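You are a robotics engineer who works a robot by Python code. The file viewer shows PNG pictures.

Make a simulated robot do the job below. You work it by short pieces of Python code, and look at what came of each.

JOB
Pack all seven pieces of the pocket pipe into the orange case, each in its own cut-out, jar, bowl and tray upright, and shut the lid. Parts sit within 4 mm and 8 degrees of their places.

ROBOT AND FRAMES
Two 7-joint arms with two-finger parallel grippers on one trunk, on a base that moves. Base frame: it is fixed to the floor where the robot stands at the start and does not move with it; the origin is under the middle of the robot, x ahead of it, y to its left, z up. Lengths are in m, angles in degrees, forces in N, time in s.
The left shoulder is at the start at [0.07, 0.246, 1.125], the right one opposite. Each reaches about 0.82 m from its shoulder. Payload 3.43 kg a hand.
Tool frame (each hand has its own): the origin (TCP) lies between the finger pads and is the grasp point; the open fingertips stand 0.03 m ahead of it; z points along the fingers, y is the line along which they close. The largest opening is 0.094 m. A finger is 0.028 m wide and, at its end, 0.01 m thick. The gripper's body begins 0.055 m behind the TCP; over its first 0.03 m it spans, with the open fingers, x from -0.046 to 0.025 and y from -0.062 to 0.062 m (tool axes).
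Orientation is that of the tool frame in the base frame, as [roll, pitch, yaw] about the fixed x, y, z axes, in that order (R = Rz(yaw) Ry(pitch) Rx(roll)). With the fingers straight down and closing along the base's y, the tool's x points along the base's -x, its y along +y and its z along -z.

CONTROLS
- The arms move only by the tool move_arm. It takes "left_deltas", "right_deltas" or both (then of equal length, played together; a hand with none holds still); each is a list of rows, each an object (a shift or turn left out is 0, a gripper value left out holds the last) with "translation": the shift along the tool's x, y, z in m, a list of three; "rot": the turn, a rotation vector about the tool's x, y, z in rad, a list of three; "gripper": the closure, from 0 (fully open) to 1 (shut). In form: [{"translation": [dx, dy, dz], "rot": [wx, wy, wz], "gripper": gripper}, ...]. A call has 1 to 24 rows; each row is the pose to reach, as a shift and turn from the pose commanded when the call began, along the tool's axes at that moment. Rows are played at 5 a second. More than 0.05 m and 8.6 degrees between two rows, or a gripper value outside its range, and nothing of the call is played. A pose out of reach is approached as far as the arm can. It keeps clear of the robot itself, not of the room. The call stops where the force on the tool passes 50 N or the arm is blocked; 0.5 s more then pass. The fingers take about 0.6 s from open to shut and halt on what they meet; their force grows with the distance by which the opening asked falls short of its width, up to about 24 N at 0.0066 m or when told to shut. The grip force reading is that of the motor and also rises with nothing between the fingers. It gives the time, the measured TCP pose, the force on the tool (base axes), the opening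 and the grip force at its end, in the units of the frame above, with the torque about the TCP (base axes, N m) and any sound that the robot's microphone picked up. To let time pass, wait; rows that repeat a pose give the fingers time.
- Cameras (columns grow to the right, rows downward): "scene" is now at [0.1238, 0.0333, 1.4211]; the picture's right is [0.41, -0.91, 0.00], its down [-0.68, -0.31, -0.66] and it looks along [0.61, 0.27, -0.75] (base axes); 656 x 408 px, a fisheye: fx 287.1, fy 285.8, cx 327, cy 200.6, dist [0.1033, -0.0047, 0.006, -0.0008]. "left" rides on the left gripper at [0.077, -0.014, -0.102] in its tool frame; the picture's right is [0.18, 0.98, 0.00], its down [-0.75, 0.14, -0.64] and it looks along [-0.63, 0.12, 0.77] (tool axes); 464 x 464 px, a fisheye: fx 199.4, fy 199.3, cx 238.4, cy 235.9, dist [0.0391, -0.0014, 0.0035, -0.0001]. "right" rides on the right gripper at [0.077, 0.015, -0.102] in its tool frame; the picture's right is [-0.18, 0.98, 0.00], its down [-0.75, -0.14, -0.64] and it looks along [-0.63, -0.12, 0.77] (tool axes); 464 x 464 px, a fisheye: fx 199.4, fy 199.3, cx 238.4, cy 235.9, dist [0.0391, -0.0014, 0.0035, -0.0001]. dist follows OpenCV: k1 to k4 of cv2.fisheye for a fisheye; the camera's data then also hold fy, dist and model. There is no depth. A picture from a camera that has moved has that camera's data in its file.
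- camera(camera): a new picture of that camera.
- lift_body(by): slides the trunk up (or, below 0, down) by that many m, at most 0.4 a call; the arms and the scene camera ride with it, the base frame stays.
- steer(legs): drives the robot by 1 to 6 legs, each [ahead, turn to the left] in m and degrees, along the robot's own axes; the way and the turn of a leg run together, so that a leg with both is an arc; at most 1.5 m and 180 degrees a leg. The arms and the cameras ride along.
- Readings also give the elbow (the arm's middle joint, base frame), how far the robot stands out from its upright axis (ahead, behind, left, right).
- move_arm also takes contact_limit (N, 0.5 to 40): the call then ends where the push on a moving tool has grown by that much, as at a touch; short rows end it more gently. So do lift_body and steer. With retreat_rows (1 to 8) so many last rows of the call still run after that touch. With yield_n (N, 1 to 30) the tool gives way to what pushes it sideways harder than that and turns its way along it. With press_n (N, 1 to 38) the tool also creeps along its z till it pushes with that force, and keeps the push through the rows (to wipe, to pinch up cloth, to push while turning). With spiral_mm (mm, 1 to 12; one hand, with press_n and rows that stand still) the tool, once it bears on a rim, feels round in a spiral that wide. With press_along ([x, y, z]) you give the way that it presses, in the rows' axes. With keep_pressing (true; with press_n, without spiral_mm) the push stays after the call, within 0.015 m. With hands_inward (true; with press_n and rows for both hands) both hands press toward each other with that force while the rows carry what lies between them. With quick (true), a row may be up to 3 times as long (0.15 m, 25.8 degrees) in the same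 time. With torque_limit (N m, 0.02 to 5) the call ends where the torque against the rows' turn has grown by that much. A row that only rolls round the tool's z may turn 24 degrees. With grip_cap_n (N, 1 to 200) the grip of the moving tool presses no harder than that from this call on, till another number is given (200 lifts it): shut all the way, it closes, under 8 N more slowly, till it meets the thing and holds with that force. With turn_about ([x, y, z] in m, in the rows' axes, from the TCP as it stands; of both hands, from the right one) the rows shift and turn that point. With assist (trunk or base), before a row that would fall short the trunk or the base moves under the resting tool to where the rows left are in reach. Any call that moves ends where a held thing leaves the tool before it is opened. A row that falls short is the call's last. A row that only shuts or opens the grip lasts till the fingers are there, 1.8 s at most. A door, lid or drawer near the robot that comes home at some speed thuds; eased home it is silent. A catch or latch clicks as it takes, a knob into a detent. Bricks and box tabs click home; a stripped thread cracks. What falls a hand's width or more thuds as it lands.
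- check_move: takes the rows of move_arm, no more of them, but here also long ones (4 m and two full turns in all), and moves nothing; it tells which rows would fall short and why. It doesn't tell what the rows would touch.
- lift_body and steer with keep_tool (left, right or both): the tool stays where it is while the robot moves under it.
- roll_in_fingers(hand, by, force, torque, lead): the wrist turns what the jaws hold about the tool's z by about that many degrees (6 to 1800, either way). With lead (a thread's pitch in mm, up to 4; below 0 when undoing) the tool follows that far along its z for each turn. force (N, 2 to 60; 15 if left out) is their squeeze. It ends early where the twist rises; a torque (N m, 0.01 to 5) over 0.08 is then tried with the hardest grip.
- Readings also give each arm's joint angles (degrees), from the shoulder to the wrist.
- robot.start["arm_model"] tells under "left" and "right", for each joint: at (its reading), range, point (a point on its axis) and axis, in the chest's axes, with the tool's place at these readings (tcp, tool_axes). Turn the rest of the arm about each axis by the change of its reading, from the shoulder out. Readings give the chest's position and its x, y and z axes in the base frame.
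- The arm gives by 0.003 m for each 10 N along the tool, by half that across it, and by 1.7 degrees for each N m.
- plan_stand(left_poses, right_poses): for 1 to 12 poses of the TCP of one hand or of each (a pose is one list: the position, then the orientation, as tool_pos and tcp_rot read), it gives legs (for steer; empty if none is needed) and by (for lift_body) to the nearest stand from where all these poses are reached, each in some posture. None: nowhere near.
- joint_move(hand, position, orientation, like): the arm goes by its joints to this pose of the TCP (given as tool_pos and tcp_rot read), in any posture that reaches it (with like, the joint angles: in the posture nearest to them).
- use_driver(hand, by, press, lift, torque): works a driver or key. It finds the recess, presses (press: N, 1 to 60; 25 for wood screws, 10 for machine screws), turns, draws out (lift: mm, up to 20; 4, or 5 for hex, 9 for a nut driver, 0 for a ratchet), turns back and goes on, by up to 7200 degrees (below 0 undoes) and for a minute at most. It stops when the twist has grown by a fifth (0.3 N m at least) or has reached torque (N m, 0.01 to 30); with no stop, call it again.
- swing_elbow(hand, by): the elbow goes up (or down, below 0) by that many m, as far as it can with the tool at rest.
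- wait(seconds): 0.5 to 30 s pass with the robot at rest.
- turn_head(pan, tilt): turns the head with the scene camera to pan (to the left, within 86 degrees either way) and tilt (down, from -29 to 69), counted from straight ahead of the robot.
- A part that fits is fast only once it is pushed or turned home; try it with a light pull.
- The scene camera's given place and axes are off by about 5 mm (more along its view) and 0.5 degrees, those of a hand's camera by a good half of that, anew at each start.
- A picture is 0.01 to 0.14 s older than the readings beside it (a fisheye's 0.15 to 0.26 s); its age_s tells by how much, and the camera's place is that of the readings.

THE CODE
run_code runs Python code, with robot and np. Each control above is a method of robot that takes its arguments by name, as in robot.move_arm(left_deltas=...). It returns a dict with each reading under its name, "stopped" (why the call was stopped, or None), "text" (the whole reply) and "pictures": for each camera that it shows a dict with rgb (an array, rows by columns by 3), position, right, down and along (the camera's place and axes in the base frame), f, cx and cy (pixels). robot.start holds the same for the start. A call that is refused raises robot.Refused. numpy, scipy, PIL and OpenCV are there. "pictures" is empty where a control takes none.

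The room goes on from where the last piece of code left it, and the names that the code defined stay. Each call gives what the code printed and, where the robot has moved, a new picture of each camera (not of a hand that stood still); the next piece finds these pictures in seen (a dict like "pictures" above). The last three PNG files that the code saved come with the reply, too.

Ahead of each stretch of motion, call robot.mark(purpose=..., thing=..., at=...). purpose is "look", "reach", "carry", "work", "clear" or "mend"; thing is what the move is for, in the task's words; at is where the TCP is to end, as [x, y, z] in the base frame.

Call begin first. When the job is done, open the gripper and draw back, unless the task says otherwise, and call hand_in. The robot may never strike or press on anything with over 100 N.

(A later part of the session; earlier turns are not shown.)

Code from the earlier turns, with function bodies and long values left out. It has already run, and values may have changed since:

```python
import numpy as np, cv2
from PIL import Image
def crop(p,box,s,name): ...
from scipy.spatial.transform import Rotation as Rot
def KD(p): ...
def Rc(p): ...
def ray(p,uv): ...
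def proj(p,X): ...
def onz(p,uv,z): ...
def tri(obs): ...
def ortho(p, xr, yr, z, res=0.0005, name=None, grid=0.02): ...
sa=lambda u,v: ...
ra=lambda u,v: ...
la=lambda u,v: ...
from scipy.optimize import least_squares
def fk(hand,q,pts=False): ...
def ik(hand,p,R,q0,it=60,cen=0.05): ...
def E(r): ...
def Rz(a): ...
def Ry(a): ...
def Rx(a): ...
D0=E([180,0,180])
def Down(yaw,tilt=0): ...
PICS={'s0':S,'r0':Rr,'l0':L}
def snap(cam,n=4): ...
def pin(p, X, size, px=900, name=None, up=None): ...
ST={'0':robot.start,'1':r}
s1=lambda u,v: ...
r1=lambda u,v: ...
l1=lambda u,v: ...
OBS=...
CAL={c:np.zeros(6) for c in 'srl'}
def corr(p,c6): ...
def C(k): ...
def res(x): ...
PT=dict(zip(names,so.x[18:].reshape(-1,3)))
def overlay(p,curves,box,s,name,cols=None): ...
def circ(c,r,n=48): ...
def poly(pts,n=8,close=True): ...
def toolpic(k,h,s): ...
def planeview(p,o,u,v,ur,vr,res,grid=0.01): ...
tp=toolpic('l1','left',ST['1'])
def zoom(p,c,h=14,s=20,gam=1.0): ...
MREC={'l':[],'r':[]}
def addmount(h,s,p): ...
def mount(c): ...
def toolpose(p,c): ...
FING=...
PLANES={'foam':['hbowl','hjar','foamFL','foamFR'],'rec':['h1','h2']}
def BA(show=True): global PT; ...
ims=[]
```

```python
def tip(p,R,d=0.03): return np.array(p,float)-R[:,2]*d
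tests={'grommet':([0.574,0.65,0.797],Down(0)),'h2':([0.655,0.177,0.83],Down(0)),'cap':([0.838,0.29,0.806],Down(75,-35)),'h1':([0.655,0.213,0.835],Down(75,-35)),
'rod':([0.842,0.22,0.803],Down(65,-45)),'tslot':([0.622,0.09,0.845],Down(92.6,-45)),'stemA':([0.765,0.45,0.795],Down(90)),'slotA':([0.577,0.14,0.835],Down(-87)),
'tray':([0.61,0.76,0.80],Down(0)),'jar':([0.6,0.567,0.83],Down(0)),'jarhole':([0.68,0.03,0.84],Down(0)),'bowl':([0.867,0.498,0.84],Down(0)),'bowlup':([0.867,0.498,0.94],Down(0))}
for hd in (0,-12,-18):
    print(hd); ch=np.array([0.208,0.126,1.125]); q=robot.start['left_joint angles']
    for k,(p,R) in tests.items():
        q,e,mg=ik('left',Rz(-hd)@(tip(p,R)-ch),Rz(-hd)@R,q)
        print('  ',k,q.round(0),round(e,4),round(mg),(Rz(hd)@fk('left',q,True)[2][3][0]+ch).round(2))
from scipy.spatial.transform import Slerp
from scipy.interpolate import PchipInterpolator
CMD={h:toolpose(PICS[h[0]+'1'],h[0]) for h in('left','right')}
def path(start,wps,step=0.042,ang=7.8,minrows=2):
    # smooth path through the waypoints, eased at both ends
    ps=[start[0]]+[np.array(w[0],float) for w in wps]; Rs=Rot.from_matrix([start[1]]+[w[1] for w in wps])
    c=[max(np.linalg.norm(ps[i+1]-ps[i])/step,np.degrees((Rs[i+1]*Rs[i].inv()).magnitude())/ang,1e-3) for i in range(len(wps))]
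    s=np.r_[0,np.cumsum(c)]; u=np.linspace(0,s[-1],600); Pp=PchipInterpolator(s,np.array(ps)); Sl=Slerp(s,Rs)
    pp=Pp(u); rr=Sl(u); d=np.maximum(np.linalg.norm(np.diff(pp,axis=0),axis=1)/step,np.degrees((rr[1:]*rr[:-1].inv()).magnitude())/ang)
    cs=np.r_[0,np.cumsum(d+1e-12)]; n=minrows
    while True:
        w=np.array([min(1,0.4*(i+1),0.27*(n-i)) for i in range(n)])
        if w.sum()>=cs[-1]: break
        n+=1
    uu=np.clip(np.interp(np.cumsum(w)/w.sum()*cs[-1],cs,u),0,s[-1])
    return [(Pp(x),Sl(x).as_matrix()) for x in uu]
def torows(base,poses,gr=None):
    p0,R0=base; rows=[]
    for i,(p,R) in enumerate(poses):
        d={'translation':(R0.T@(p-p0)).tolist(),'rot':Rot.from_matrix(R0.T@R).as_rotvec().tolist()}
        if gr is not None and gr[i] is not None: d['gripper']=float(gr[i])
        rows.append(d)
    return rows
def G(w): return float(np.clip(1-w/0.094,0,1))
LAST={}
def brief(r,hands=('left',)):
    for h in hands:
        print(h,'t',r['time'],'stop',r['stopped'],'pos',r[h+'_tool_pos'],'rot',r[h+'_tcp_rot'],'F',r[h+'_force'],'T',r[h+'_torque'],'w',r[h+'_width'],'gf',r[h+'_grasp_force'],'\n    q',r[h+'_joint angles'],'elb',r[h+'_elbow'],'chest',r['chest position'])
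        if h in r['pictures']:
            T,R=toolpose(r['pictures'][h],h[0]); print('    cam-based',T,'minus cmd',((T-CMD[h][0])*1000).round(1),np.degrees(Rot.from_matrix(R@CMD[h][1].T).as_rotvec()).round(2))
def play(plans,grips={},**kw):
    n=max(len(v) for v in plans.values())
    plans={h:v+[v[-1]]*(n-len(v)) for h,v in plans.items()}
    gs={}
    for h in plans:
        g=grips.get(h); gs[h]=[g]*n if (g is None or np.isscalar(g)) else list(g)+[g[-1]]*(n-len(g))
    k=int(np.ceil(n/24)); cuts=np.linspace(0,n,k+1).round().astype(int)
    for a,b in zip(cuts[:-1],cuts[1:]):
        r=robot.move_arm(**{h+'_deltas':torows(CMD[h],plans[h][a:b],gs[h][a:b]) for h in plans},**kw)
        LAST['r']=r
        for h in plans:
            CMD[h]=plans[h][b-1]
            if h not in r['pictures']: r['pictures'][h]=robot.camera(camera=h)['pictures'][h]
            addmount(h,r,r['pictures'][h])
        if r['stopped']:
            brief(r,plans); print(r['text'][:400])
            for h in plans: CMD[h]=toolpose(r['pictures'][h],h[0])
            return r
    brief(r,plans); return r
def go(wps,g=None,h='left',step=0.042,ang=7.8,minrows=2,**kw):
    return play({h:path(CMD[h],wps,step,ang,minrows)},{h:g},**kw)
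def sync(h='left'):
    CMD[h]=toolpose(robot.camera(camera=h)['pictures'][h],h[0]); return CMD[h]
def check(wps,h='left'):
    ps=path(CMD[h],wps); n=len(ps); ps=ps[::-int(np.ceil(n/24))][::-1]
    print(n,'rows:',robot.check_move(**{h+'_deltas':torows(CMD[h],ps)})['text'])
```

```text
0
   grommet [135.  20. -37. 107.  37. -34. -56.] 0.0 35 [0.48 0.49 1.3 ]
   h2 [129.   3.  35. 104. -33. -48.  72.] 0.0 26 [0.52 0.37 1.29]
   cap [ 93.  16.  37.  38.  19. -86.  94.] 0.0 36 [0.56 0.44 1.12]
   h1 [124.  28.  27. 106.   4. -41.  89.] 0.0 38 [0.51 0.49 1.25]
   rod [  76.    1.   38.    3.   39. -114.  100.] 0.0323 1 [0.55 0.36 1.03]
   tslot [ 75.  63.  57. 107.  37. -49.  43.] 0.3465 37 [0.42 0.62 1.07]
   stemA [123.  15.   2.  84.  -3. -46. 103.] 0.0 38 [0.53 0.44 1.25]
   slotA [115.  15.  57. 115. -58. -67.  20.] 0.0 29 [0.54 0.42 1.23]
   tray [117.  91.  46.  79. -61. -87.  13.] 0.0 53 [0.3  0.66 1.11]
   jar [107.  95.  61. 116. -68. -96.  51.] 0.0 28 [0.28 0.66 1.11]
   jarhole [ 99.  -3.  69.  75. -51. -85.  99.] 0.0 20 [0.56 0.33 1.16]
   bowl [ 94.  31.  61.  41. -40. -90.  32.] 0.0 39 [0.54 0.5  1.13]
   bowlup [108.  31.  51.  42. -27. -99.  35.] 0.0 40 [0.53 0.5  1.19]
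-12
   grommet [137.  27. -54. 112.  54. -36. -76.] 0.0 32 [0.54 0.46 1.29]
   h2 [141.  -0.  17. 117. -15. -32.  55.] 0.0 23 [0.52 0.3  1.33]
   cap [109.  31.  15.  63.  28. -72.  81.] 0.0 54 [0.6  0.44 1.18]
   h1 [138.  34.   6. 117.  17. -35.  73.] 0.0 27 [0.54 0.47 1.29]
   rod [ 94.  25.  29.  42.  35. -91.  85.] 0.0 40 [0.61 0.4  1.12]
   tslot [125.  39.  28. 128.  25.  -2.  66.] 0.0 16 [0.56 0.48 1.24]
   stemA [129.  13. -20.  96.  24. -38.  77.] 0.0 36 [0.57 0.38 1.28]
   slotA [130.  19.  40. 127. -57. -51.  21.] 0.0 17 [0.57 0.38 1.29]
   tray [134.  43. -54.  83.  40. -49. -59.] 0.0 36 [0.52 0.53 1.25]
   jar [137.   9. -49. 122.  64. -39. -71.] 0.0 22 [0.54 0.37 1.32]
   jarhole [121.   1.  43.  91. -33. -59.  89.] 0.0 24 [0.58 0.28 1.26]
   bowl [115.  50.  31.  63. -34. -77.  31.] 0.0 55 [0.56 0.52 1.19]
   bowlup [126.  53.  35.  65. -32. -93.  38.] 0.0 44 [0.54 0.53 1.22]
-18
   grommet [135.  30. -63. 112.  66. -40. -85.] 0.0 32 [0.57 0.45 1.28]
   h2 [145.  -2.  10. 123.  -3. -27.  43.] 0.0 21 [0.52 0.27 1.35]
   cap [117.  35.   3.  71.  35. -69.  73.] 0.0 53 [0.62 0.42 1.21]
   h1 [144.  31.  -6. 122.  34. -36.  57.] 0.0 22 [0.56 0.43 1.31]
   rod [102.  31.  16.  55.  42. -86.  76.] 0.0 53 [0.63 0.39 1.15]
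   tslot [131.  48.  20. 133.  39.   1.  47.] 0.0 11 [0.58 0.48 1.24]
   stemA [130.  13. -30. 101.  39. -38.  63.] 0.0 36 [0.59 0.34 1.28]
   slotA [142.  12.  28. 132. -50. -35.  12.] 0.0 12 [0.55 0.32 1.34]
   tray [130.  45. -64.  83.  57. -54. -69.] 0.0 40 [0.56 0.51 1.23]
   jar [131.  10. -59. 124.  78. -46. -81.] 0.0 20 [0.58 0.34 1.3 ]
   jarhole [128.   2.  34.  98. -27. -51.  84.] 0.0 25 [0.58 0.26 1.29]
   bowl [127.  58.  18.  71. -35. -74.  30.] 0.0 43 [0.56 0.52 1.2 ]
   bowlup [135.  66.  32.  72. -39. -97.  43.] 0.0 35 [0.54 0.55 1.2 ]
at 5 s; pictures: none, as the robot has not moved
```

```python
hov=np.array([0.5744,0.6499,0.875])
robot.mark(purpose='reach',thing='green grommet',at=hov.tolist())
r=robot.steer(legs=[[0.0,-12]])
print(r['stopped'],r['robot x, y, heading'])
sync('left');sync('right')
for k,c in (('s2','scene'),('r2','right'),('l2','left')): PICS[k]=snap(c)
for h in('left','right'): addmount(h,r,PICS[h[0]+'2'])
brief(r,('left','right'))
wl=[(hov+[0.005,-0.008,0.07],Down(0)),(hov,Down(0))]
wr=[([0.575,-0.10,1.05],Down(35,9)),([0.58,-0.19,0.97],Down(60,15))]
check(wl,'left');check(wr,'right')
```

```text
None [0.2071, 0.124, -11.6]
left t 6.5 stop None pos [0.6822, 0.4748, 1.0972] rot [179.9, 0.1, 168.4] F [-0.3, -0.2, 0.1] T [0.02, 0.02, -0.03] w 0.0943 gf 0.0 
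    q [169.3, -4.9, -35.8, 110.1, 32.6, -76.0, -18.5] elb [0.3997, 0.331, 1.403] chest [0.2084, 0.1257, 1.1248]
right t 6.5 stop None pos [0.5645, 0.0772, 1.0906] rot [-180.0, 0.0, 168.4] F [-0.6, -0.2, 0.1] T [-0.03, 0.0, -0.01] w 0.0939 gf 0.0 
    q [134.8, 16.4, 75.2, 106.1, 102.7, 95.5, -128.8] elb [0.4187, -0.2273, 1.3196] chest [0.2084, 0.1257, 1.1248]
11 rows: every row is in reach
12 rows: right hand would fall short: row 6, 7, 8, 9, 10, 11, 12 (row 6: joint 7 at its end (1 is at the shoulder); short by 0.008 m and 3.0 degrees; another posture of the arm reaches the last pose; with assist the robot looks for a place from which the rows are in reach)
at 6 s; pictures: scene, right, left
```

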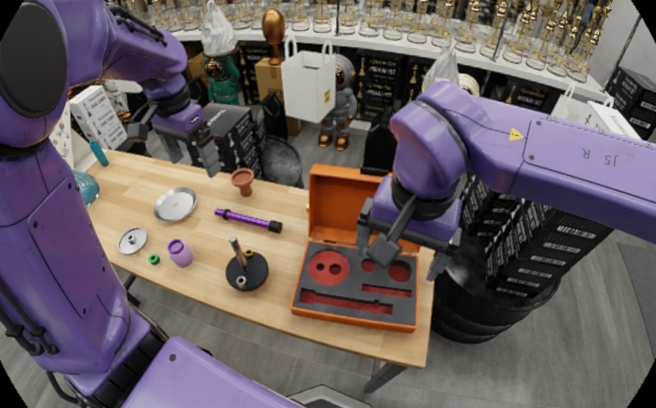

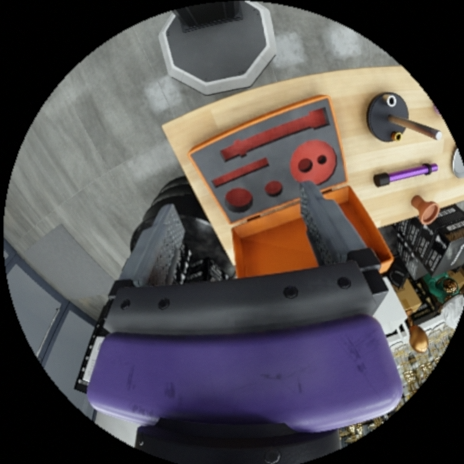

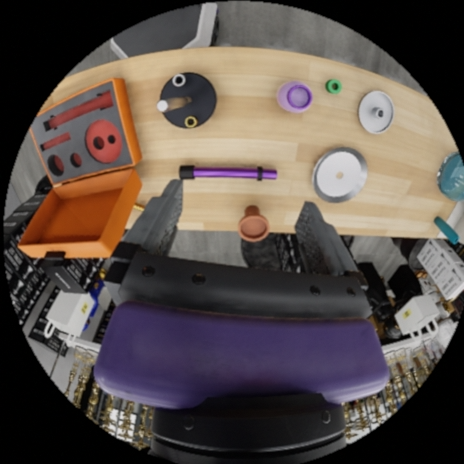

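```python
for p,y in (([0.64,-0.2,0.99],-11.6),([0.64,-0.2,0.99],5),([0.66,-0.2,0.99],-25),([0.6,-0.2,0.99],15)):
    print(p,y); check([(p,Down(y))],'right')
    q=r['right_joint angles']; Ca=np.array(r['chest axes']).T
    print(ik('right',Ca.T@(np.array(p)-r['chest position']),Ca.T@Down(y),q,cen=0.01))
def tiles(k,names,h=9,s=14,cols=6):
    ims=[]
    for n in names:
        c=proj(C(k),PT[n])
        if not(h<c[0]<PICS[k]['rgb'].shape[1]-h and h<c[1]<PICS[k]['rgb'].shape[0]-h): continue
        g=(np.arange(2*h*s)-h*s)/s; U,V=np.meshgrid(g+c[0],g+c[1])
        im=cv2.remap(PICS[k]['rgb'],U.astype(np.float32),V.astype(np.float32),cv2.INTER_CUBIC)
        cv2.drawMarker(im,(h*s,h*s),(0,255,255),0,2*s,1); cv2.putText(im,'%s %s %.1f %.1f'%(k,n,*c),(2,12),0,0.42,(0,0,255),1); ims.append(im)
    while len(ims)%cols: ims.append(ims[0]*0)
    return np.vstack([np.hstack(ims[i:i+cols]) for i in range(0,len(ims),cols)])
nn=['port','jartop','tubetop','gport','dishhole','bowltop','green','hub','h1','h2','hbowl','foamFL']
Image.fromarray(np.vstack([tiles('l2',nn),tiles('r2',nn)])).save('a.png')
```

```text
[0.64, -0.2, 0.99] -11.6
10 rows: every row is in reach
(array([ 129.4493,   49.3812,   51.4784,  106.5795,   84.5511,   92.4685, -161.3271]), np.float64(2.360024418434337e-16), np.float64(10.672876643189937))
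[0.64, -0.2, 0.99] 5
10 rows: right hand would fall short: row 9, 10 (row 9: joint 7 at its end (1 is at the shoulder); short by 0.015 m and 1.0 degrees; another posture of the arm reaches the last pose; with assist the robot looks for a place from which the rows are in reach)
(array([ 132.1545,   47.8655,   47.9957,  106.5879,   87.5703,   90.0017, -172.    ]), np.float64(0.030141115554636142), np.float64(0.0))
[0.66, -0.2, 0.99] -25
10 rows: every row is in reach
(array([ 127.4032,   46.1517,   52.2533,  101.6169,   85.804 ,   92.1289, -149.6475]), np.float64(2.191171198359478e-16), np.float64(22.352464463834337))
[0.6, -0.2, 0.99] 15
10 rows: right hand would fall short: row 8, 9, 10 (row 8: joint 7 at its end (1 is at the shoulder); short by 0.024 m and 2.0 degrees; another posture of the arm reaches the last pose; with assist the robot looks for a place from which the rows are in reach)
(array([ 140.3285,   52.1517,   41.6094,  115.9678,   88.2416,   88.1983, -172.    ]), np.float64(0.0664981994436322), np.float64(0.0))
at 6 s; pictures: scene, a.png
```

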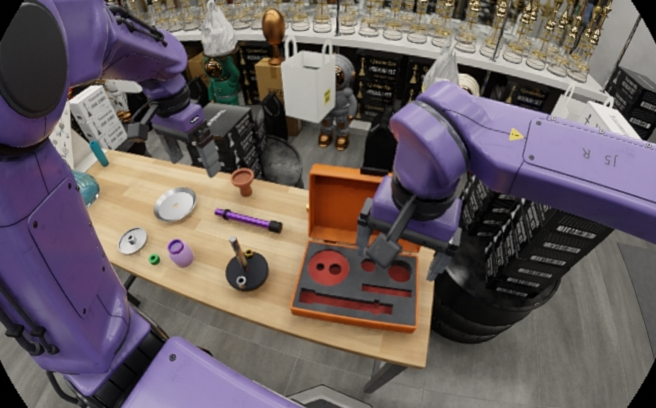

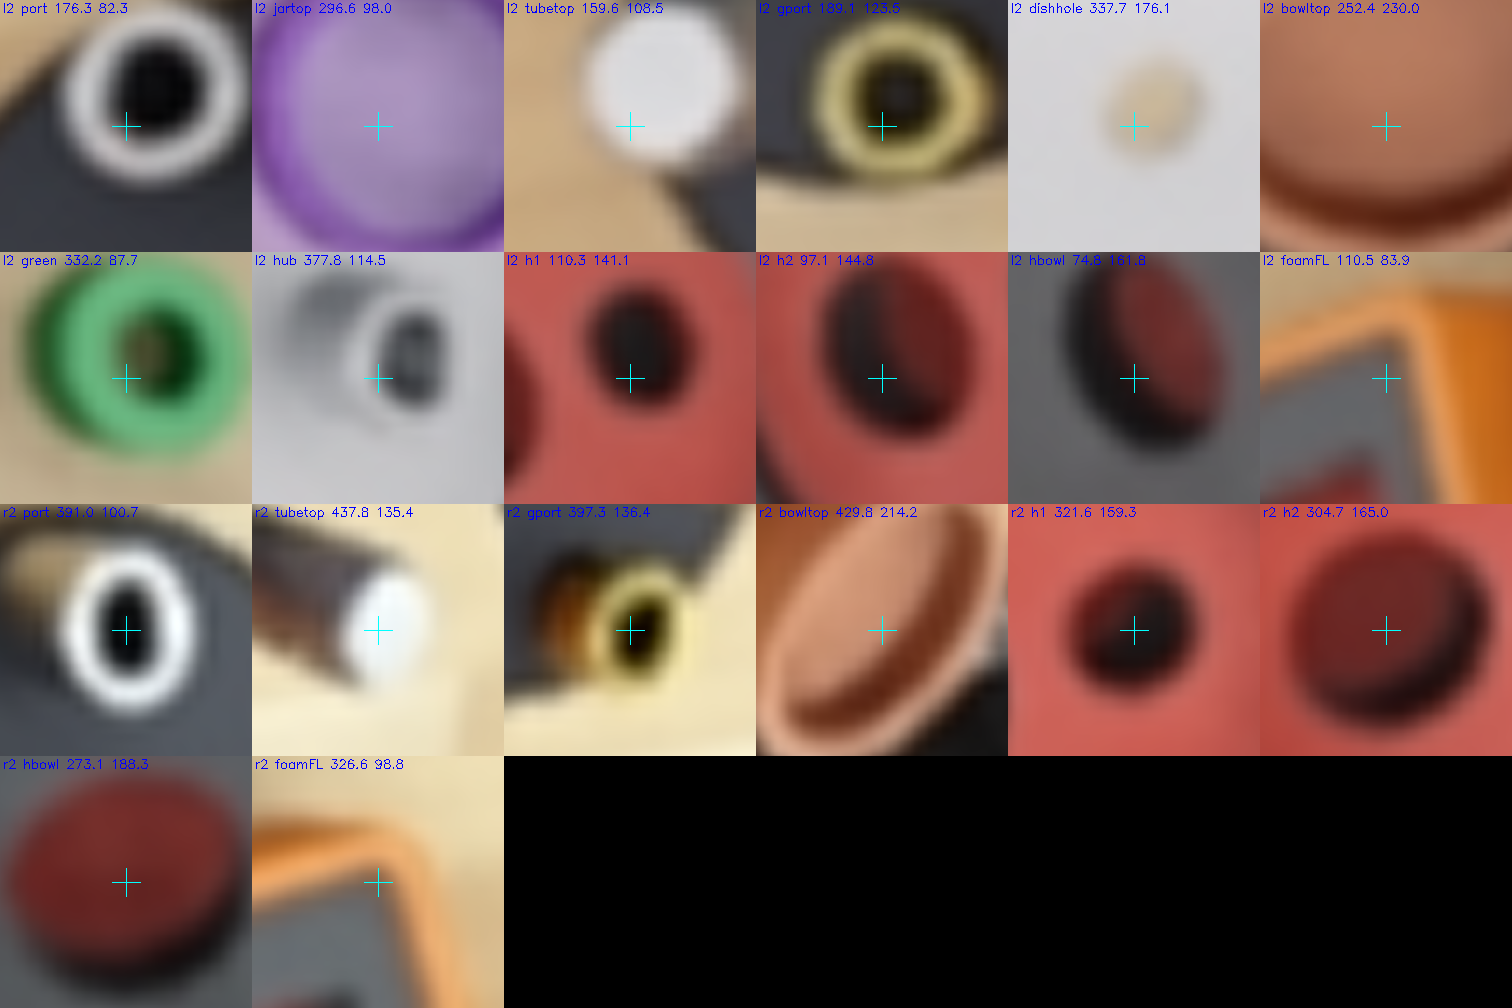

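```python
old=PICS['l2']
for k,c in (('s2','scene'),('r2','right'),('l2','left')):
    o=PICS[k]; PICS[k]=snap(c); n=PICS[k]
    print(k,o['position'],n['position'],o['along'],n['along'],o['age_s'],n['age_s'],np.abs(o['rgb'].astype(int)-n['rgb']).mean())
Image.fromarray(np.vstack([tiles('l2',nn),tiles('s2',nn)])).save('a.png')
for c in 'lr':
    for k in '012':
        T,R=toolpose(PICS[c+k],c); s={'0':ST['0'],'1':ST['1'],'2':r}[k]; Ca=np.array(s['chest axes']).T
        print(c,k,Ca.T@(T-s['chest position']),np.degrees(Rot.from_matrix(Ca.T@R@D0.T).as_rotvec()))
for k in '012':
    p=PICS['s'+k]
    for c in 'lr': print(k,c,Rc(p).T@(PICS[c+k]['position']-p['position']),np.degrees(Rot.from_matrix(Rc(p).T@Rc(PICS[c+k])).as_rotvec()))
```

```text
s2 [0.3368 0.1341 1.4211] [0.3368 0.1341 1.4211] [ 0.6479  0.1451 -0.7478] [ 0.6479  0.1451 -0.7478] 0.219 0.219 0.42415784911525584
r2 [0.4915 0.1066 1.1922] [0.4915 0.1066 1.1922] [ 0.5946 -0.2425 -0.7666] [ 0.5946 -0.2425 -0.7666] 0.159 0.159 3.2892854488703924
l2 [0.6018 0.4773 1.1982] [0.6018 0.4773 1.1982] [ 0.6423 -0.0132 -0.7664] [ 0.6423 -0.0132 -0.7664] 0.19 0.19 1.036089848394768
l 0 [ 0.3929  0.435  -0.0269] [ 0.0942 -0.0915 -0.0516]
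l 1 [ 0.3945  0.4367 -0.0273] [-0.0044 -0.1184 -0.0171]
l 2 [ 0.392   0.4371 -0.0278] [ 0.1171  0.0075 -0.2177]
r 0 [ 0.357  0.024 -0.035] [ 0.1096 -0.0234  0.0003]
r 1 [ 0.3582  0.023  -0.0343] [ 0.0751 -0.0486 -0.02  ]
r 2 [ 0.3584  0.0232 -0.0343] [ 0.0224 -0.0307  0.0331]
0 l [-0.2742 -0.1034  0.3877] [ -13.2667   -2.2848 -169.1618]
0 r [0.0595 0.0437 0.2675] [ -30.766    -2.1916 -150.5589]
1 l [-0.2755 -0.1035  0.3892] [ -13.3577   -2.2934 -169.2432]
1 r [0.0606 0.0441 0.2672] [ -30.826    -2.1644 -150.5525]
2 l [-0.2768 -0.1019  0.3882] [ -13.3619   -2.4146 -168.986 ]
2 r [0.0606 0.0437 0.2674] [ -30.8437   -2.1991 -150.6207]
at 6 s; pictures: a.png
```

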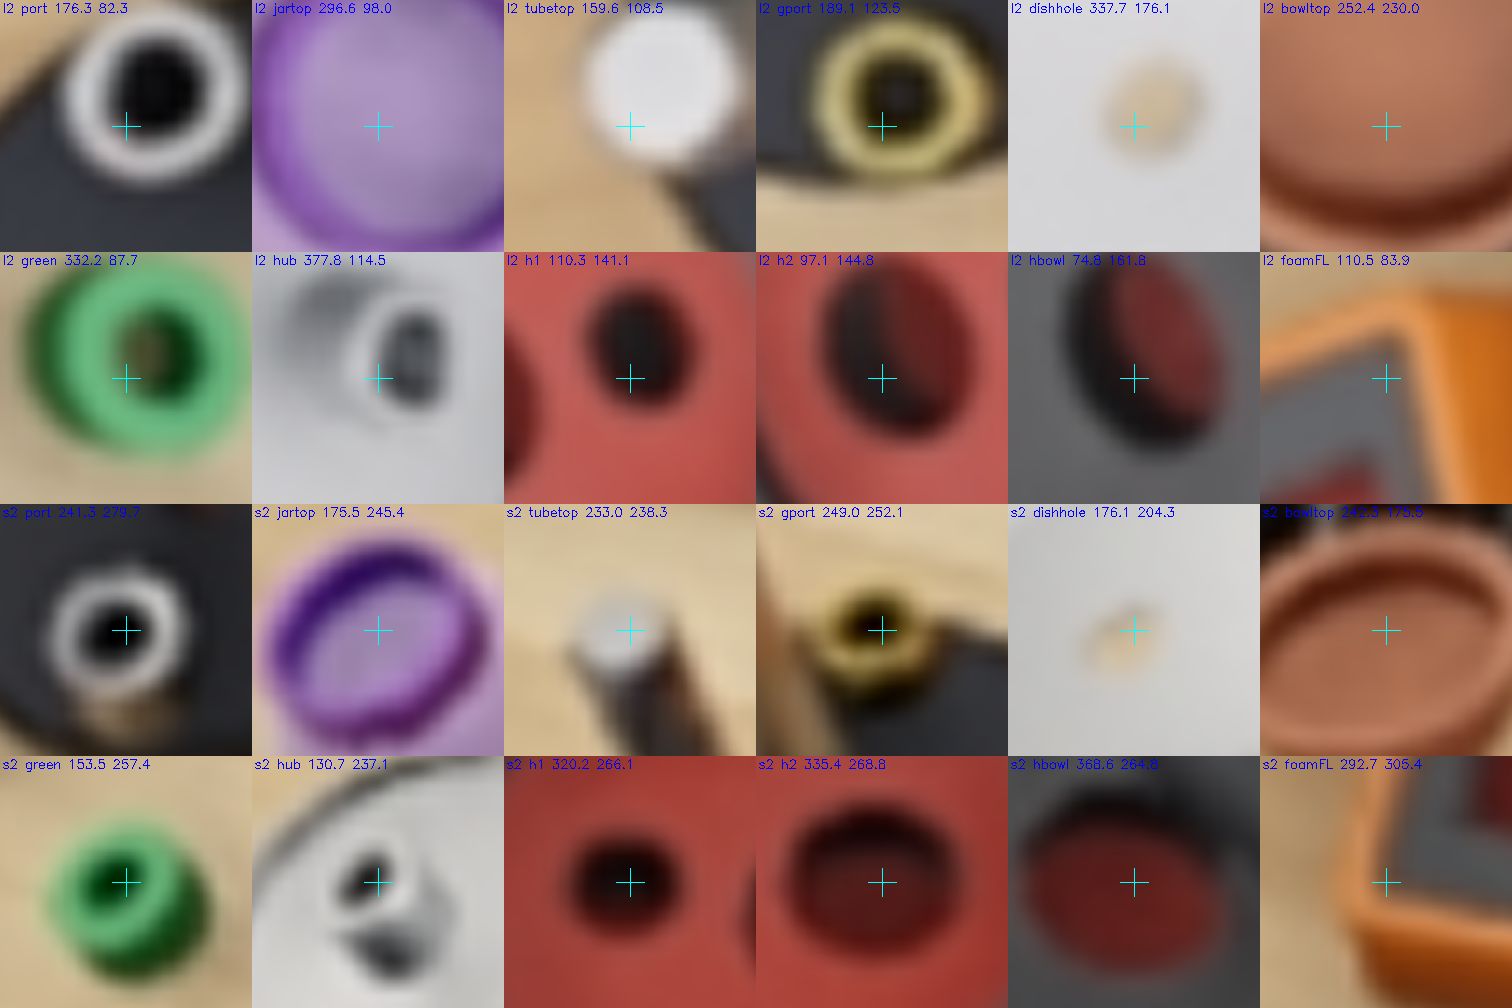

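```python
def est(r,h='left',p=None):
    p=p or r['pictures'].get(h) or robot.camera(camera=h)['pictures'][h]
    T1,R1=toolpose(p,h[0]); T2,R2=np.array(r[h+'_tool_pos']),E(r[h+'_tcp_rot'])
    Tf,Rf=fk(h,r[h+'_joint angles']); Ca=np.array(r['chest axes']).T
    T3,R3=Ca@Tf+r['chest position'],Ca@Rf
    return (T1+T2)/2,Rot.from_matrix([R1,R2]).mean().as_matrix(),(T1,T2,T3)
for h in('left','right'):
    T,R,a=est(r,h); print(h,a); CMD[h]=(np.mean(a,0),Down(-11.6))
robot.mark(purpose='reach',thing='green grommet',at=hov.tolist())
pl=path(CMD['left'],[(hov+[0.005,-0.008,0.07],Down(0)),(hov,Down(0))])
pr=path(CMD['right'],[([0.60,-0.08,1.07],Down(-11.6)),([0.64,-0.2,0.99],Down(-11.6))])
r=play({'left':pl,'right':pr},{'left':G(0.048)})
def shot(k,r=None,cams='ls'):
    r=r or LAST['r']; ST[k]=r; CM[k]={h:CMD[h] for h in CMD}
    for c in cams: PICS[c+k]=snap({'l':'left','r':'right','s':'scene'}[c],3)
CM={}
shot('3',r,'lrs')
print(est(r,'left'))
Image.fromarray(np.vstack([tiles('l3',nn),tiles('r3',nn)])).save('a.png')
g=PT['green']
overlay(C('l3'),[circ(g,0.0135),circ([g[0],g[1],0.792],0.0135)],(160,100,330,270),6,'b.png')
```

```text
left (array([0.6801, 0.4753, 1.0965]), array([0.6822, 0.4748, 1.0972]), array([0.6802, 0.4733, 1.0967]))
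right (array([0.5642, 0.0765, 1.0905]), array([0.5645, 0.0772, 1.0906]), array([0.5633, 0.077 , 1.0912]))
left t 9.1 stop None pos [0.5758, 0.6491, 0.8751] rot [-179.8, -0.1, -179.8] F [0.5, 0.2, 0.6] T [-0.01, 0.04, 0.0] w 0.0481 gf 0.2 
    q [146.2, 22.8, -57.7, 113.9, 42.4, -39.4, -64.8] elb [0.5056, 0.4541, 1.3296] chest [0.2087, 0.1254, 1.1239]
    cam-based [0.5742 0.6488 0.875 ] minus cmd [-0.2 -1.1  0. ] [-0.12  0.15  0.15]
right t 9.1 stop None pos [0.6405, -0.201, 0.991] rot [179.9, 0.0, 168.5] F [-0.3, 0.7, 0.0] T [0.0, 0.03, 0.0] w 0.0939 gf 0.1 
    q [130.9, 48.9, 49.8, 106.7, 85.9, 91.5, -161.3] elb [0.3541, -0.3623, 1.2485] chest [0.2087, 0.1254, 1.1239]
    cam-based [ 0.6399 -0.2009  0.99  ] minus cmd [-0.1 -0.9  0. ] [ 0.07 -0.1   0.11]
(array([0.575 , 0.6489, 0.8751]), array([[-1.    , -0.0031, -0.0022],
       [-0.0031,  1.    , -0.0028],
       [ 0.0022, -0.0028, -1.    ]]), (array([0.5742, 0.6488, 0.875 ]), array([0.5758, 0.6491, 0.8751]), array([0.5743, 0.6495, 0.8749])))
at 9 s; pictures: scene, right, left, a.png, b.png
```

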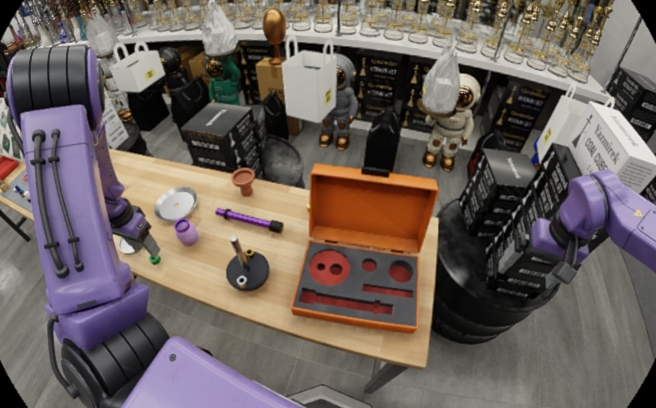

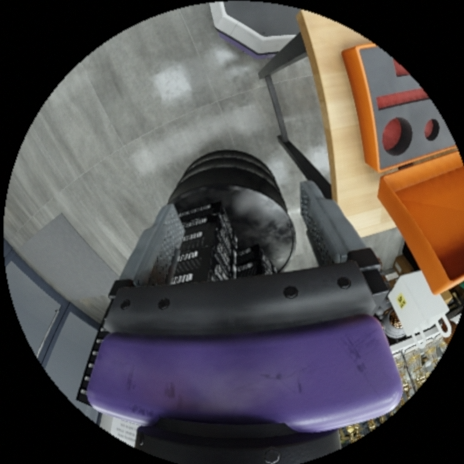

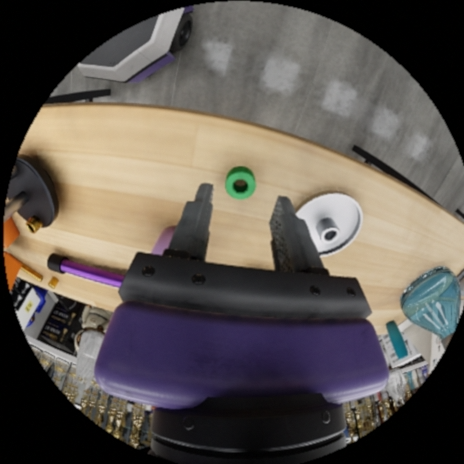

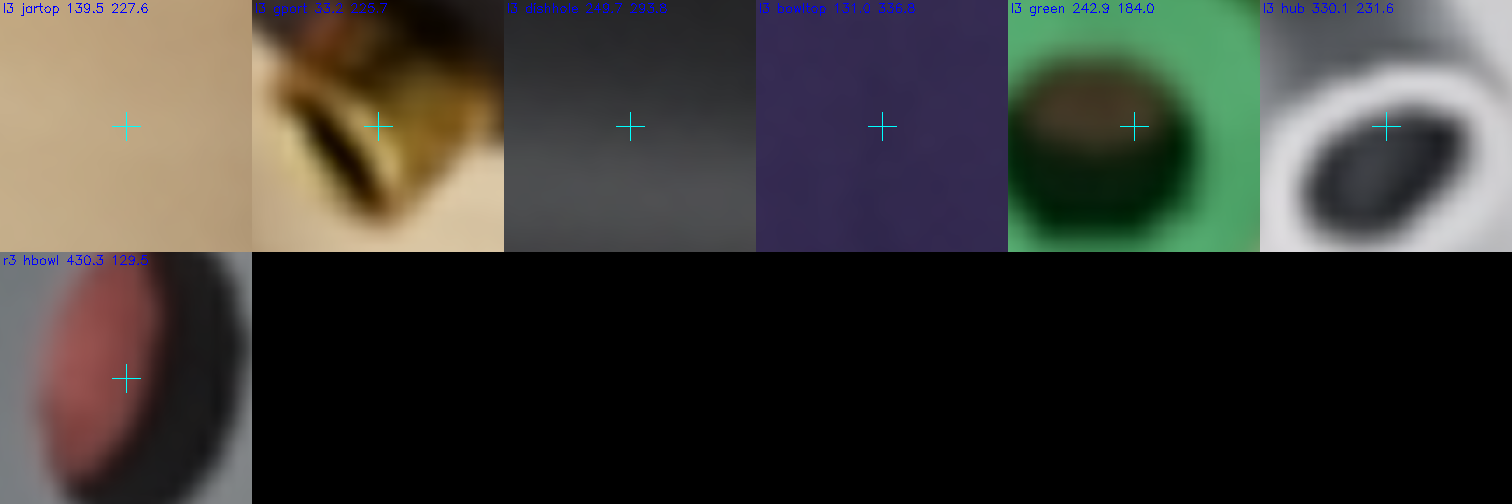

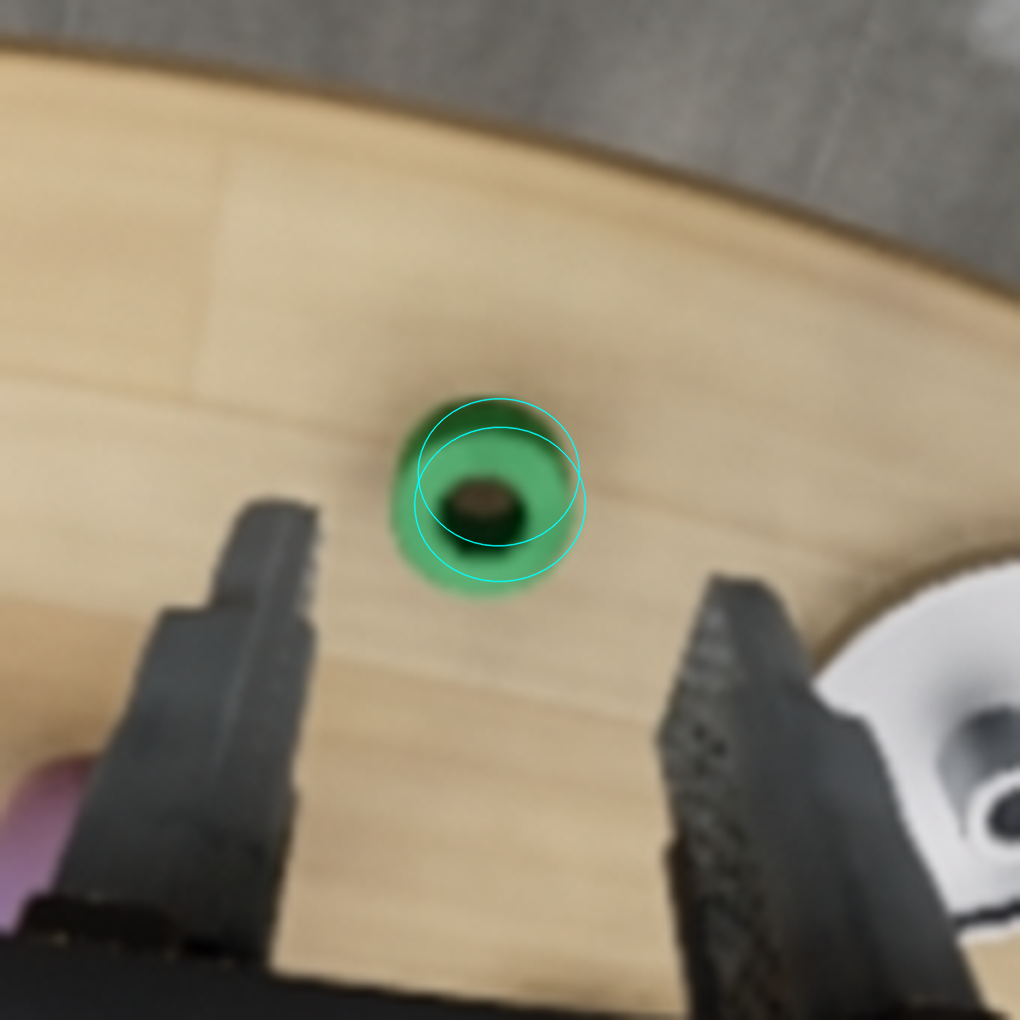

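```python
print(r['text'])
Image.fromarray(np.hstack([overlay(C(k),[],(115,155,300,300),4,None) for k in('s2','s3')])).save('a.png')
crop(PICS['s3'],(280,150,450,345),5,'b.png')
print(np.array([p for p,_ in pl]))
```

```text
time: 9.1
left_tool_pos: [0.5758, 0.6491, 0.8751]
left_tcp_rot: [-179.8, -0.1, -179.8]
left_force: [0.5, 0.2, 0.6]
left_torque: [-0.01, 0.04, 0.0]
left_width: 0.0481
left_grasp_force: 0.2
left_joint angles: [146.2, 22.8, -57.7, 113.9, 42.4, -39.4, -64.8]
left_elbow: [0.5056, 0.4541, 1.3296]
right_tool_pos: [0.6405, -0.201, 0.991]
right_tcp_rot: [179.9, 0.0, 168.5]
right_force: [-0.3, 0.7, 0.0]
right_torque: [0.0, 0.03, 0.0]
right_width: 0.0939
right_grasp_force: 0.1
right_joint angles: [130.9, 48.9, 49.8, 106.7, 85.9, 91.5, -161.3]
right_elbow: [0.3541, -0.3623, 1.2485]
left joints allow a turn about the tool's z of: [140.0, -250.0]
right joints allow a turn about the tool's z of: [330.0, -10.0]
trunk travel left (down, up): [-0.705, 0.135]
robot x, y, heading: [0.2071, 0.124, -11.5]
stands out: [0.54, 0.272, 0.639, 0.529]
chest position: [0.2087, 0.1254, 1.1239]
chest axes: [[0.9798, -0.2, -0.0001], [0.2, 0.9798, -0.0001], [0.0001, 0.0, 1.0]]
head pan, tilt: [24.3, 48.4]
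[[0.6733 0.4869 1.093 ]
 [0.6586 0.5113 1.0838]
 [0.6408 0.5408 1.0693]
 [0.6239 0.5687 1.0511]
 [0.6083 0.5944 1.0288]
 [0.5948 0.6167 1.002 ]
 [0.5843 0.6339 0.9705]
 [0.5782 0.6439 0.9351]
 [0.5754 0.6482 0.9052]
 [0.5745 0.6497 0.8851]
 [0.5744 0.6499 0.875 ]]
at 9 s; pictures: a.png, b.png
```

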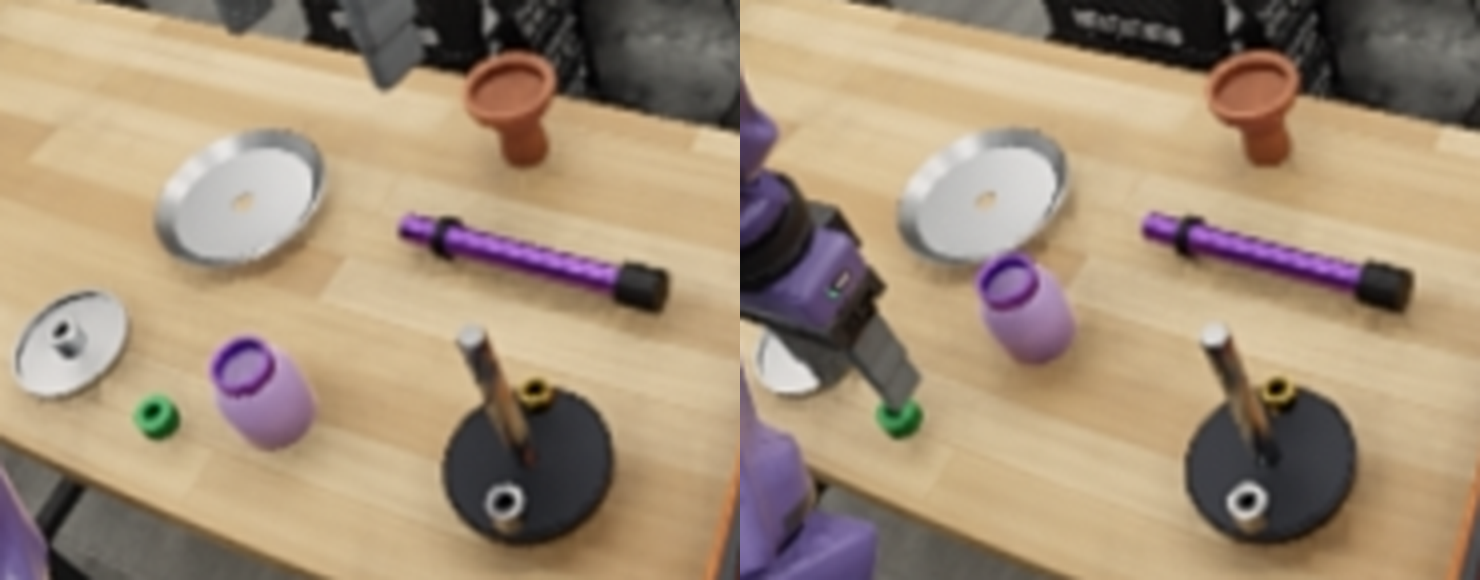

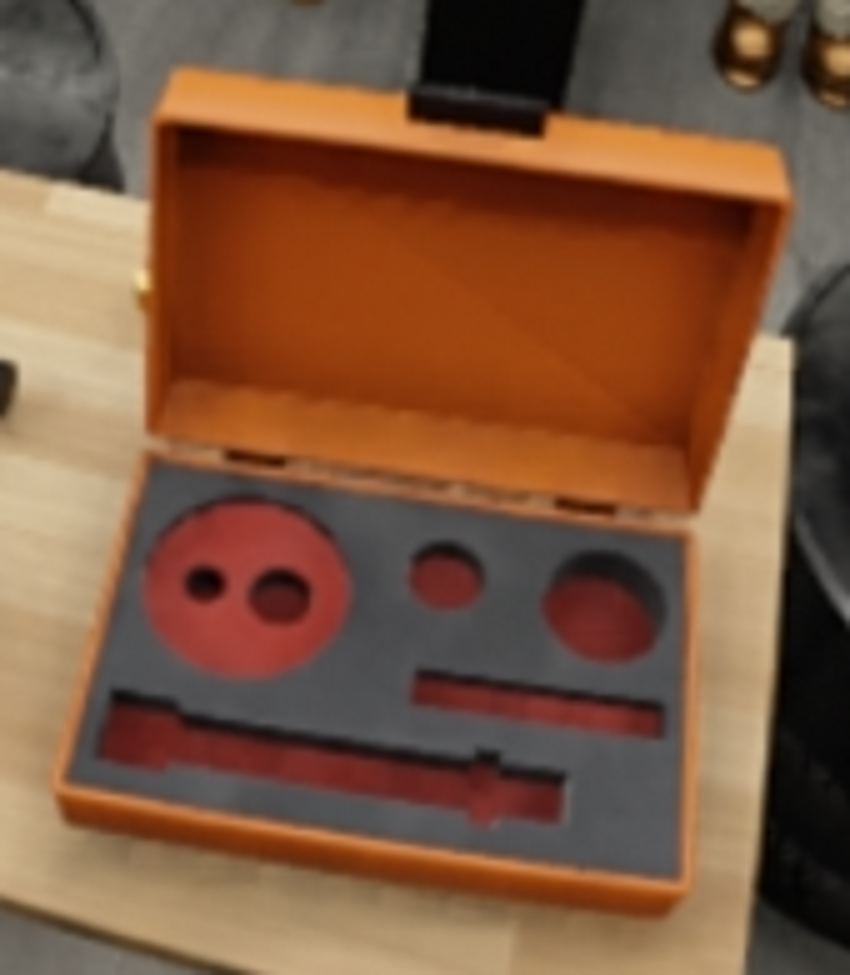

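```python
from scipy.ndimage import map_coordinates, gaussian_filter1d
def edges(p,X,X2,w=2.5,wts=(1,1,1)):
    uv=proj(p,X); t=proj(p,X2)-uv; t/=np.linalg.norm(t,axis=1)[:,None]; n=np.stack([-t[:,1],t[:,0]],1)
    s=np.arange(-w-1,w+1.01,0.1); Q=uv[:,None]+s[None,:,None]*n[:,None]
    im=p['rgb'].astype(float)
    pr=np.stack([map_coordinates(im[...,c],[Q[...,1],Q[...,0]],order=1,mode='nearest')*wts[c] for c in range(3)],-1)
    g=np.linalg.norm(gaussian_filter1d(pr,5,axis=1,order=1),axis=-1)*10; g=g[:,10:-10]; ss=s[10:-10]
    i=g.argmax(1); ok=(i>0)&(i<len(ss)-1)&(g.max(1)>6)
    return uv+ss[i][:,None]*n,n,ok,g.max(1)
def fitcirc(p,c,rad,arc=(0,360),ws=(4,2.5,1.5),fixr=False,ret=False):
    t=np.radians(np.concatenate([np.linspace(a,b,max(4,int((b-a)/6)),endpoint=False) for a,b in np.reshape(arc,(-1,2))])); x=np.array([c[0],c[1],rad]); z=c[2]
    f=lambda x,t:np.stack([x[0]+x[2]*np.cos(t),x[1]+x[2]*np.sin(t),z+0*t],1)
    for w in ws:
        e,n,ok,g=edges(p,f(x,t),f(x,t+0.01),w)
        so=least_squares(lambda y:np.r_[((proj(p,f(y,t))-e)*n).sum(1)[ok],(y[2]-rad)*(1e5 if fixr else 0)],x,loss='cauchy',f_scale=w/5,x_scale=0.001); x=so.x
    return np.array([x[0],x[1],z]),x[2],np.median(np.abs(so.fun))
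PP={}
def C(k): return corr(PICS[k],CAL[k[0]]+PP.get(k,0))
RAD={'h1':0.0095,'h2':0.0147,'hbowl':0.018,'hjar':0.029,'green':0.0145,'dishhole':0.008,'tubetop':0.008,'port':0.0115}
VIS={'h1':'s0 s1 r1 l1 l2 r2 s3','h2':'s0 s1 r1 l1 l2 r2 s3','hbowl':'r0 l0 s1 r1 l1 l2 r2 s3 r3','hjar':'r0 l0 s1 r1 l1 l2 r2 s3 r3','dishhole':'s1 r1 l1 l2 s3'}
for n,ks in VIS.items():
    for k in ks.split():
        c,rad,m=fitcirc(C(k),PT[n],RAD[n]); print(n,k,c,round(rad,4),round(m,2))
        if m<0.3 and abs(rad-RAD[n])<0.0012: OBS[n][k]=proj(C(k),c)
tl=lambda c,du,dv:(c[0]+du/14,c[1]+dv/14)
OBS['port'].update(l2=tl((176.3,82.3),29,-34),r2=tl((391,100.7),2,1),s3=tl((241.3,279.7),-11,4))
OBS['tubetop'].update(l2=tl((159.6,108.5),30,-43),r2=tl((437.8,135.4),9,-2),s3=tl((233,238.3),-8,2))
OBS['gport'].update(l2=tl((189.1,123.5),16,-28),r2=tl((397.3,136.4),9,2),s3=tl((249,252.1),-7,-4),l3=tl((33.2,226.7),-37,22))
OBS['green'].update(l2=tl((332.2,87.7),33,-22),s3=tl((153.5,257.4),-10,1))
OBS['hub'].update(l2=tl((377.8,114.5),32,-18),l3=tl((330.1,231.6),-2,45))
OBS['foamFL'].update(l2=tl((110.5,83.9),18,-50),r2=tl((326.6,98.8),10,-18))
c,rad,m=fitcirc(C('l3'),PT['green'],0.0145);print(c,rad,m); OBS['green']['l3']=proj(C('l3'),c)
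FING2=[('l',(160+320.5/6-.5,100+507.5/6-.5),1,-0.024),('l',(160+711.5/6-.5,100+573.5/6-.5),1,0.024),('l',(160+656/6-.5,100+740/6-.5),-1,0.024)]
EXTRA=[]
def BA(show=True):
    global PT
    names=list(OBS); keys=sorted({k for n in names for k in OBS[n]})
    X0=np.array([PT[n] if n in PT else tri([(C(k),uv) for k,uv in OBS[n].items()])[0] for n in names])
    tp={c:toolpose(PICS[c+'0'],c) for c in 'lr'}; n0=21+6*len(keys)
    idx={k:[i for i,n in enumerate(names) if k in OBS[n]] for k in keys}
    UV={k:np.array([OBS[names[i]][k] for i in idx[k]]) for k in keys}
    SG={k:np.array([0.8 if names[i][:3] in('lid','foa','tco') else 0.3 for i in idx[k]])[:,None] for k in keys}
    prior={}
    for k in keys:
        prior[k]=(np.zeros(6),np.r_[[0.0008]*3,[0.0022]*3]*(3 if k[1:] in('1','2') else 1))
        if k[0]!='s' and k[1:] in ST:
            h={'l':'left','r':'right'}[k[0]]; T,R,a=est(ST[k[1:]],h,PICS[k]); t,Rm=mount(k[0]); Rn=R@Rm.T; R0=Rc(PICS[k])
            prior[k]=(np.r_[R0.T@(T-Rn@t-PICS[k]['position']),Rot.from_matrix(R0.T@Rn).as_rotvec()],prior[k][1]*0.7)
    def res(x):
        cal={c:x[6*i:6*i+6] for i,c in enumerate('srl')}; X=x[n0:].reshape(-1,3); w,hy,tz=x[18:21]; o=[]
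        for j,k in enumerate(keys):
            pp=x[21+6*j:27+6*j]
            o.append(((proj(corr(PICS[k],cal[k[0]]+pp),X[idx[k]])-UV[k])/SG[k]).ravel()); o.append((pp-prior[k][0])/prior[k][1])
        for g in PLANES.values():
            z=np.array([X[names.index(n),2] for n in g]); o.append((z-z.mean())/0.0003)
        for n,ax,v,s in EXTRA: o.append([(X[names.index(n),ax]-v)/s])
        for c in 'srl':
            s=1 if c=='s' else .6
            o+=[cal[c][:3]/(0.004*s),cal[c][3:]/np.radians(0.4*s)]
        o.append([(hy-0.047)/0.0004,(tz-0.03)/0.001])
        cp={c:corr(PICS[c+'0'],cal[c]) for c in 'lr'}
        for c in 'lr':
            T,R=tp[c]
            for uv,a,b in FING[c]: o.append((proj(cp[c],T+R@[a*w,b*hy,tz])-uv)/0.5)
        for c,uv,a,y in FING2:
            T,R=tp[c]; o.append((proj(cp[c],T+R@[a*w,y+np.sign(y)*(hy-0.047),tz])-uv)/0.5)
        return np.concatenate(o)
    so=least_squares(res,np.r_[CAL['s'],CAL['r'],CAL['l'],0.013,0.047,0.03,np.concatenate([PP.get(k,np.zeros(6)) for k in keys]),X0.ravel()],loss='soft_l1',f_scale=2,x_scale=0.001,max_nfev=25)
    sd=np.sqrt(np.diag(np.linalg.inv(so.jac.T@so.jac)))
    for i,c in enumerate('srl'): CAL[c]=so.x[6*i:6*i+6]; print(c,CAL[c][:3]*1000,np.degrees(CAL[c][3:]))
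    for j,k in enumerate(keys): PP[k]=so.x[21+6*j:27+6*j]
    print('finger',so.x[18:21],(so.fun[-16-2*len(FING2):]*.5).round(1),'rms',np.sqrt((so.fun**2).mean()))
    PT=dict(zip(names,so.x[n0:].reshape(-1,3)))
    if show:
        for k in keys: print(k,(PP[k][:3]*1000).round(1),np.degrees(PP[k][3:]).round(2))
        for i,n in enumerate(names): print(n,PT[n],(sd[n0+3*i:n0+3+3*i]*1000).round(1),{k:(proj(C(k),PT[n])-uv).round(1).tolist() for k,uv in OBS[n].items() if np.abs(proj(C(k),PT[n])-uv).max()>0.55})
BA()
g,rad,m=fitcirc(C('l3'),PT['green'],0.0145);print(g,rad,m)
overlay(C('l3'),[circ(g,rad),circ([g[0],g[1],g[2]-0.015],rad),circ(g,0.007),circ(g-[0,0,.015],0.007)],(215,155,270,210),14,'b.png');
```

```text
h1 s0 [0.6538 0.2126 0.8261] 0.0084 0.1
h1 s1 [0.6538 0.2126 0.8261] 0.0093 0.1
h1 r1 [0.6548 0.2121 0.8261] 0.0092 0.1
h1 l1 [0.6548 0.2125 0.8261] 0.0089 0.01
h1 l2 [0.6504 0.2161 0.8261] 0.0091 0.0
h1 r2 [0.6543 0.2126 0.8261] 0.0093 0.1
h1 s3 [0.6537 0.2116 0.8261] 0.0091 0.09
h2 s0 [0.6557 0.1777 0.8262] 0.0138 0.11
h2 s1 [0.6554 0.1774 0.8262] 0.0146 0.09
h2 r1 [0.6562 0.177  0.8262] 0.0146 0.09
h2 l1 [0.6562 0.1774 0.8262] 0.014 0.09
h2 l2 [0.6517 0.1814 0.8262] 0.0144 0.01
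h2 r2 [0.6558 0.1775 0.8262] 0.0147 0.09
h2 s3 [0.655  0.1763 0.8262] 0.0146 0.1
hbowl r0 [0.6814 0.1043 0.8333] 0.0171 0.09
hbowl l0 [0.679  0.1021 0.8333] 0.0166 0.09
hbowl s1 [0.68   0.1037 0.8333] 0.0177 0.1
hbowl r1 [0.6802 0.103  0.8333] 0.0178 0.09
hbowl l1 [0.6798 0.103  0.8333] 0.0173 0.1
hbowl l2 [0.6749 0.1074 0.8333] 0.0175 0.1
hbowl r2 [0.68   0.1042 0.8333] 0.0177 0.1
hbowl s3 [0.6791 0.1028 0.8333] 0.0179 0.09
hbowl r3 [0.6796 0.1073 0.8333] 0.0179 0.09
hjar r0 [0.681  0.0295 0.8333] 0.0282 0.1
hjar l0 [0.678  0.0276 0.8333] 0.0279 0.09
hjar s1 [0.6793 0.0294 0.8333] 0.0291 0.1
hjar r1 [0.6794 0.0281 0.8333] 0.029 0.09
hjar l1 [0.6791 0.0284 0.8333] 0.0281 0.09
hjar l2 [0.674  0.0331 0.8333] 0.0284 0.09
hjar r2 [0.6793 0.0293 0.8333] 0.029 0.11
hjar s3 [0.6784 0.0281 0.8333] 0.029 0.1
hjar r3 [0.6787 0.0323 0.8333] 0.0292 0.09
dishhole s1 [0.7708 0.7036 0.7941] 0.0 0.12
dishhole r1 [0.7681 0.7005 0.7941] 0.0002 0.08
dishhole l1 [0.7651 0.6993 0.7941] 0.0084 0.11
dishhole l2 [0.7618 0.7028 0.7941] 0.009 0.08
dishhole s3 [0.7643 0.6994 0.7941] 0.0086 0.06
[0.5761 0.6473 0.8051] 0.01488133254934946 0.12214098806095681
s [ 6.1081 -1.286   2.054 ] [ 0.349  -0.0559 -0.2617]
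r [ 0.4843 -2.7646  2.0752] [-0.0567 -0.0391  0.3034]
l [-3.0526 -0.5832 -3.0659] [-0.3097 -0.2654  0.3077]
finger [0.0135 0.0476 0.0297] [-0.1  0.3  0.1 -0.3  0.6  0.4 -0.1  0.1 -0.6 -0.2  0.5 -0.2 -0.1  0.1  0.1  0.2  0.3  0.  -0.4 -0.3 -0.4 -0.1] rms 0.5551061577898475
l0 [ 0.7 -0.1 -0.4] [-0.03  0.03 -0.06]
l1 [-0.5 -0.9 -1.8] [ 0.06 -0.09 -0.04]
l2 [-2.4  1.7 -0.8] [ 0.03 -0.03 -0.26]
l3 [-0.   0.   0.6] [ 0.02 -0.07  0.05]
r0 [0.2 0.7 0.3] [-0.01  0.04 -0.02]
r1 [-0.4  0.3 -0.1] [-0.09  0.11  0.04]
r2 [ 0.   0.2 -0.1] [-0.07  0.02 -0.03]
r3 [ 0.   0.6 -0.1] [ 0.03 -0.02 -0.  ]
s0 [-0.  -0.  -0.3] [ 0.01 -0.02 -0.  ]
s1 [ 0.4 -0.2 -1.1] [ 0.01  0.06 -0.  ]
s3 [0.1 0.  0.5] [ 0.02  0.   -0.02]
port [0.5691 0.3742 0.8461] [0.9 0.7 1.5] {}
jartop [0.6013 0.5656 0.8631] [1.1 0.8 1.7] {}
tubetop [0.6061 0.3805 0.9555] [0.9 0.7 1.4] {}
gport [0.644  0.3868 0.8423] [1.  0.7 1.5] {'r0': [0.2, 0.8], 'l0': [-0.6, 0.2]}
tcorner [ 0.4834 -0.0489  0.7937] [1.7 1.6 3.2] {}
dishhole [0.7614 0.6945 0.8041] [1.7 1.4 2.3] {}
bowltop [0.8637 0.4963 0.8686] [1.7 1.  1.9] {}
green [0.5735 0.6464 0.8135] [1.1 0.7 1.8] {}
hub [0.608  0.7542 0.819 ] [1.3 1.4 2.1] {}
h1 [0.6535 0.2134 0.8311] [1.  0.8 1.5] {}
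h2 [0.6549 0.1784 0.8311] [1.  0.8 1.6] {}
hbowl [0.6782 0.1052 0.839 ] [1.1 0.8 1.5] {}
hjar [0.6774 0.0311 0.839 ] [1.1 0.8 1.6] {}
foamFL [0.5428 0.2473 0.8391] [1.1 1.  1.6] {'s0': [-0.6, 1.0], 's1': [-1.1, 0.3], 'r2': [0.0, 0.7]}
foamFR [ 0.5546 -0.0103  0.839 ] [1.4 1.3 1.6] {'l0': [-0.8, 0.1], 's1': [-0.4, -0.7], 'r1': [-0.6, -0.4]}
lidTLin [0.7639 0.2613 1.0128] [2.  1.4 2.1] {}
lidTLout [0.8094 0.2619 1.0039] [2.4 1.5 2.3] {'s0': [-0.6, 0.1]}
cap [0.8357 0.2906 0.8207] [1.7 1.1 2.2] {}
[0.5738 0.6465 0.8135] 0.013869366005934495 0.14163334187385543
at 9 s; pictures: b.png
```

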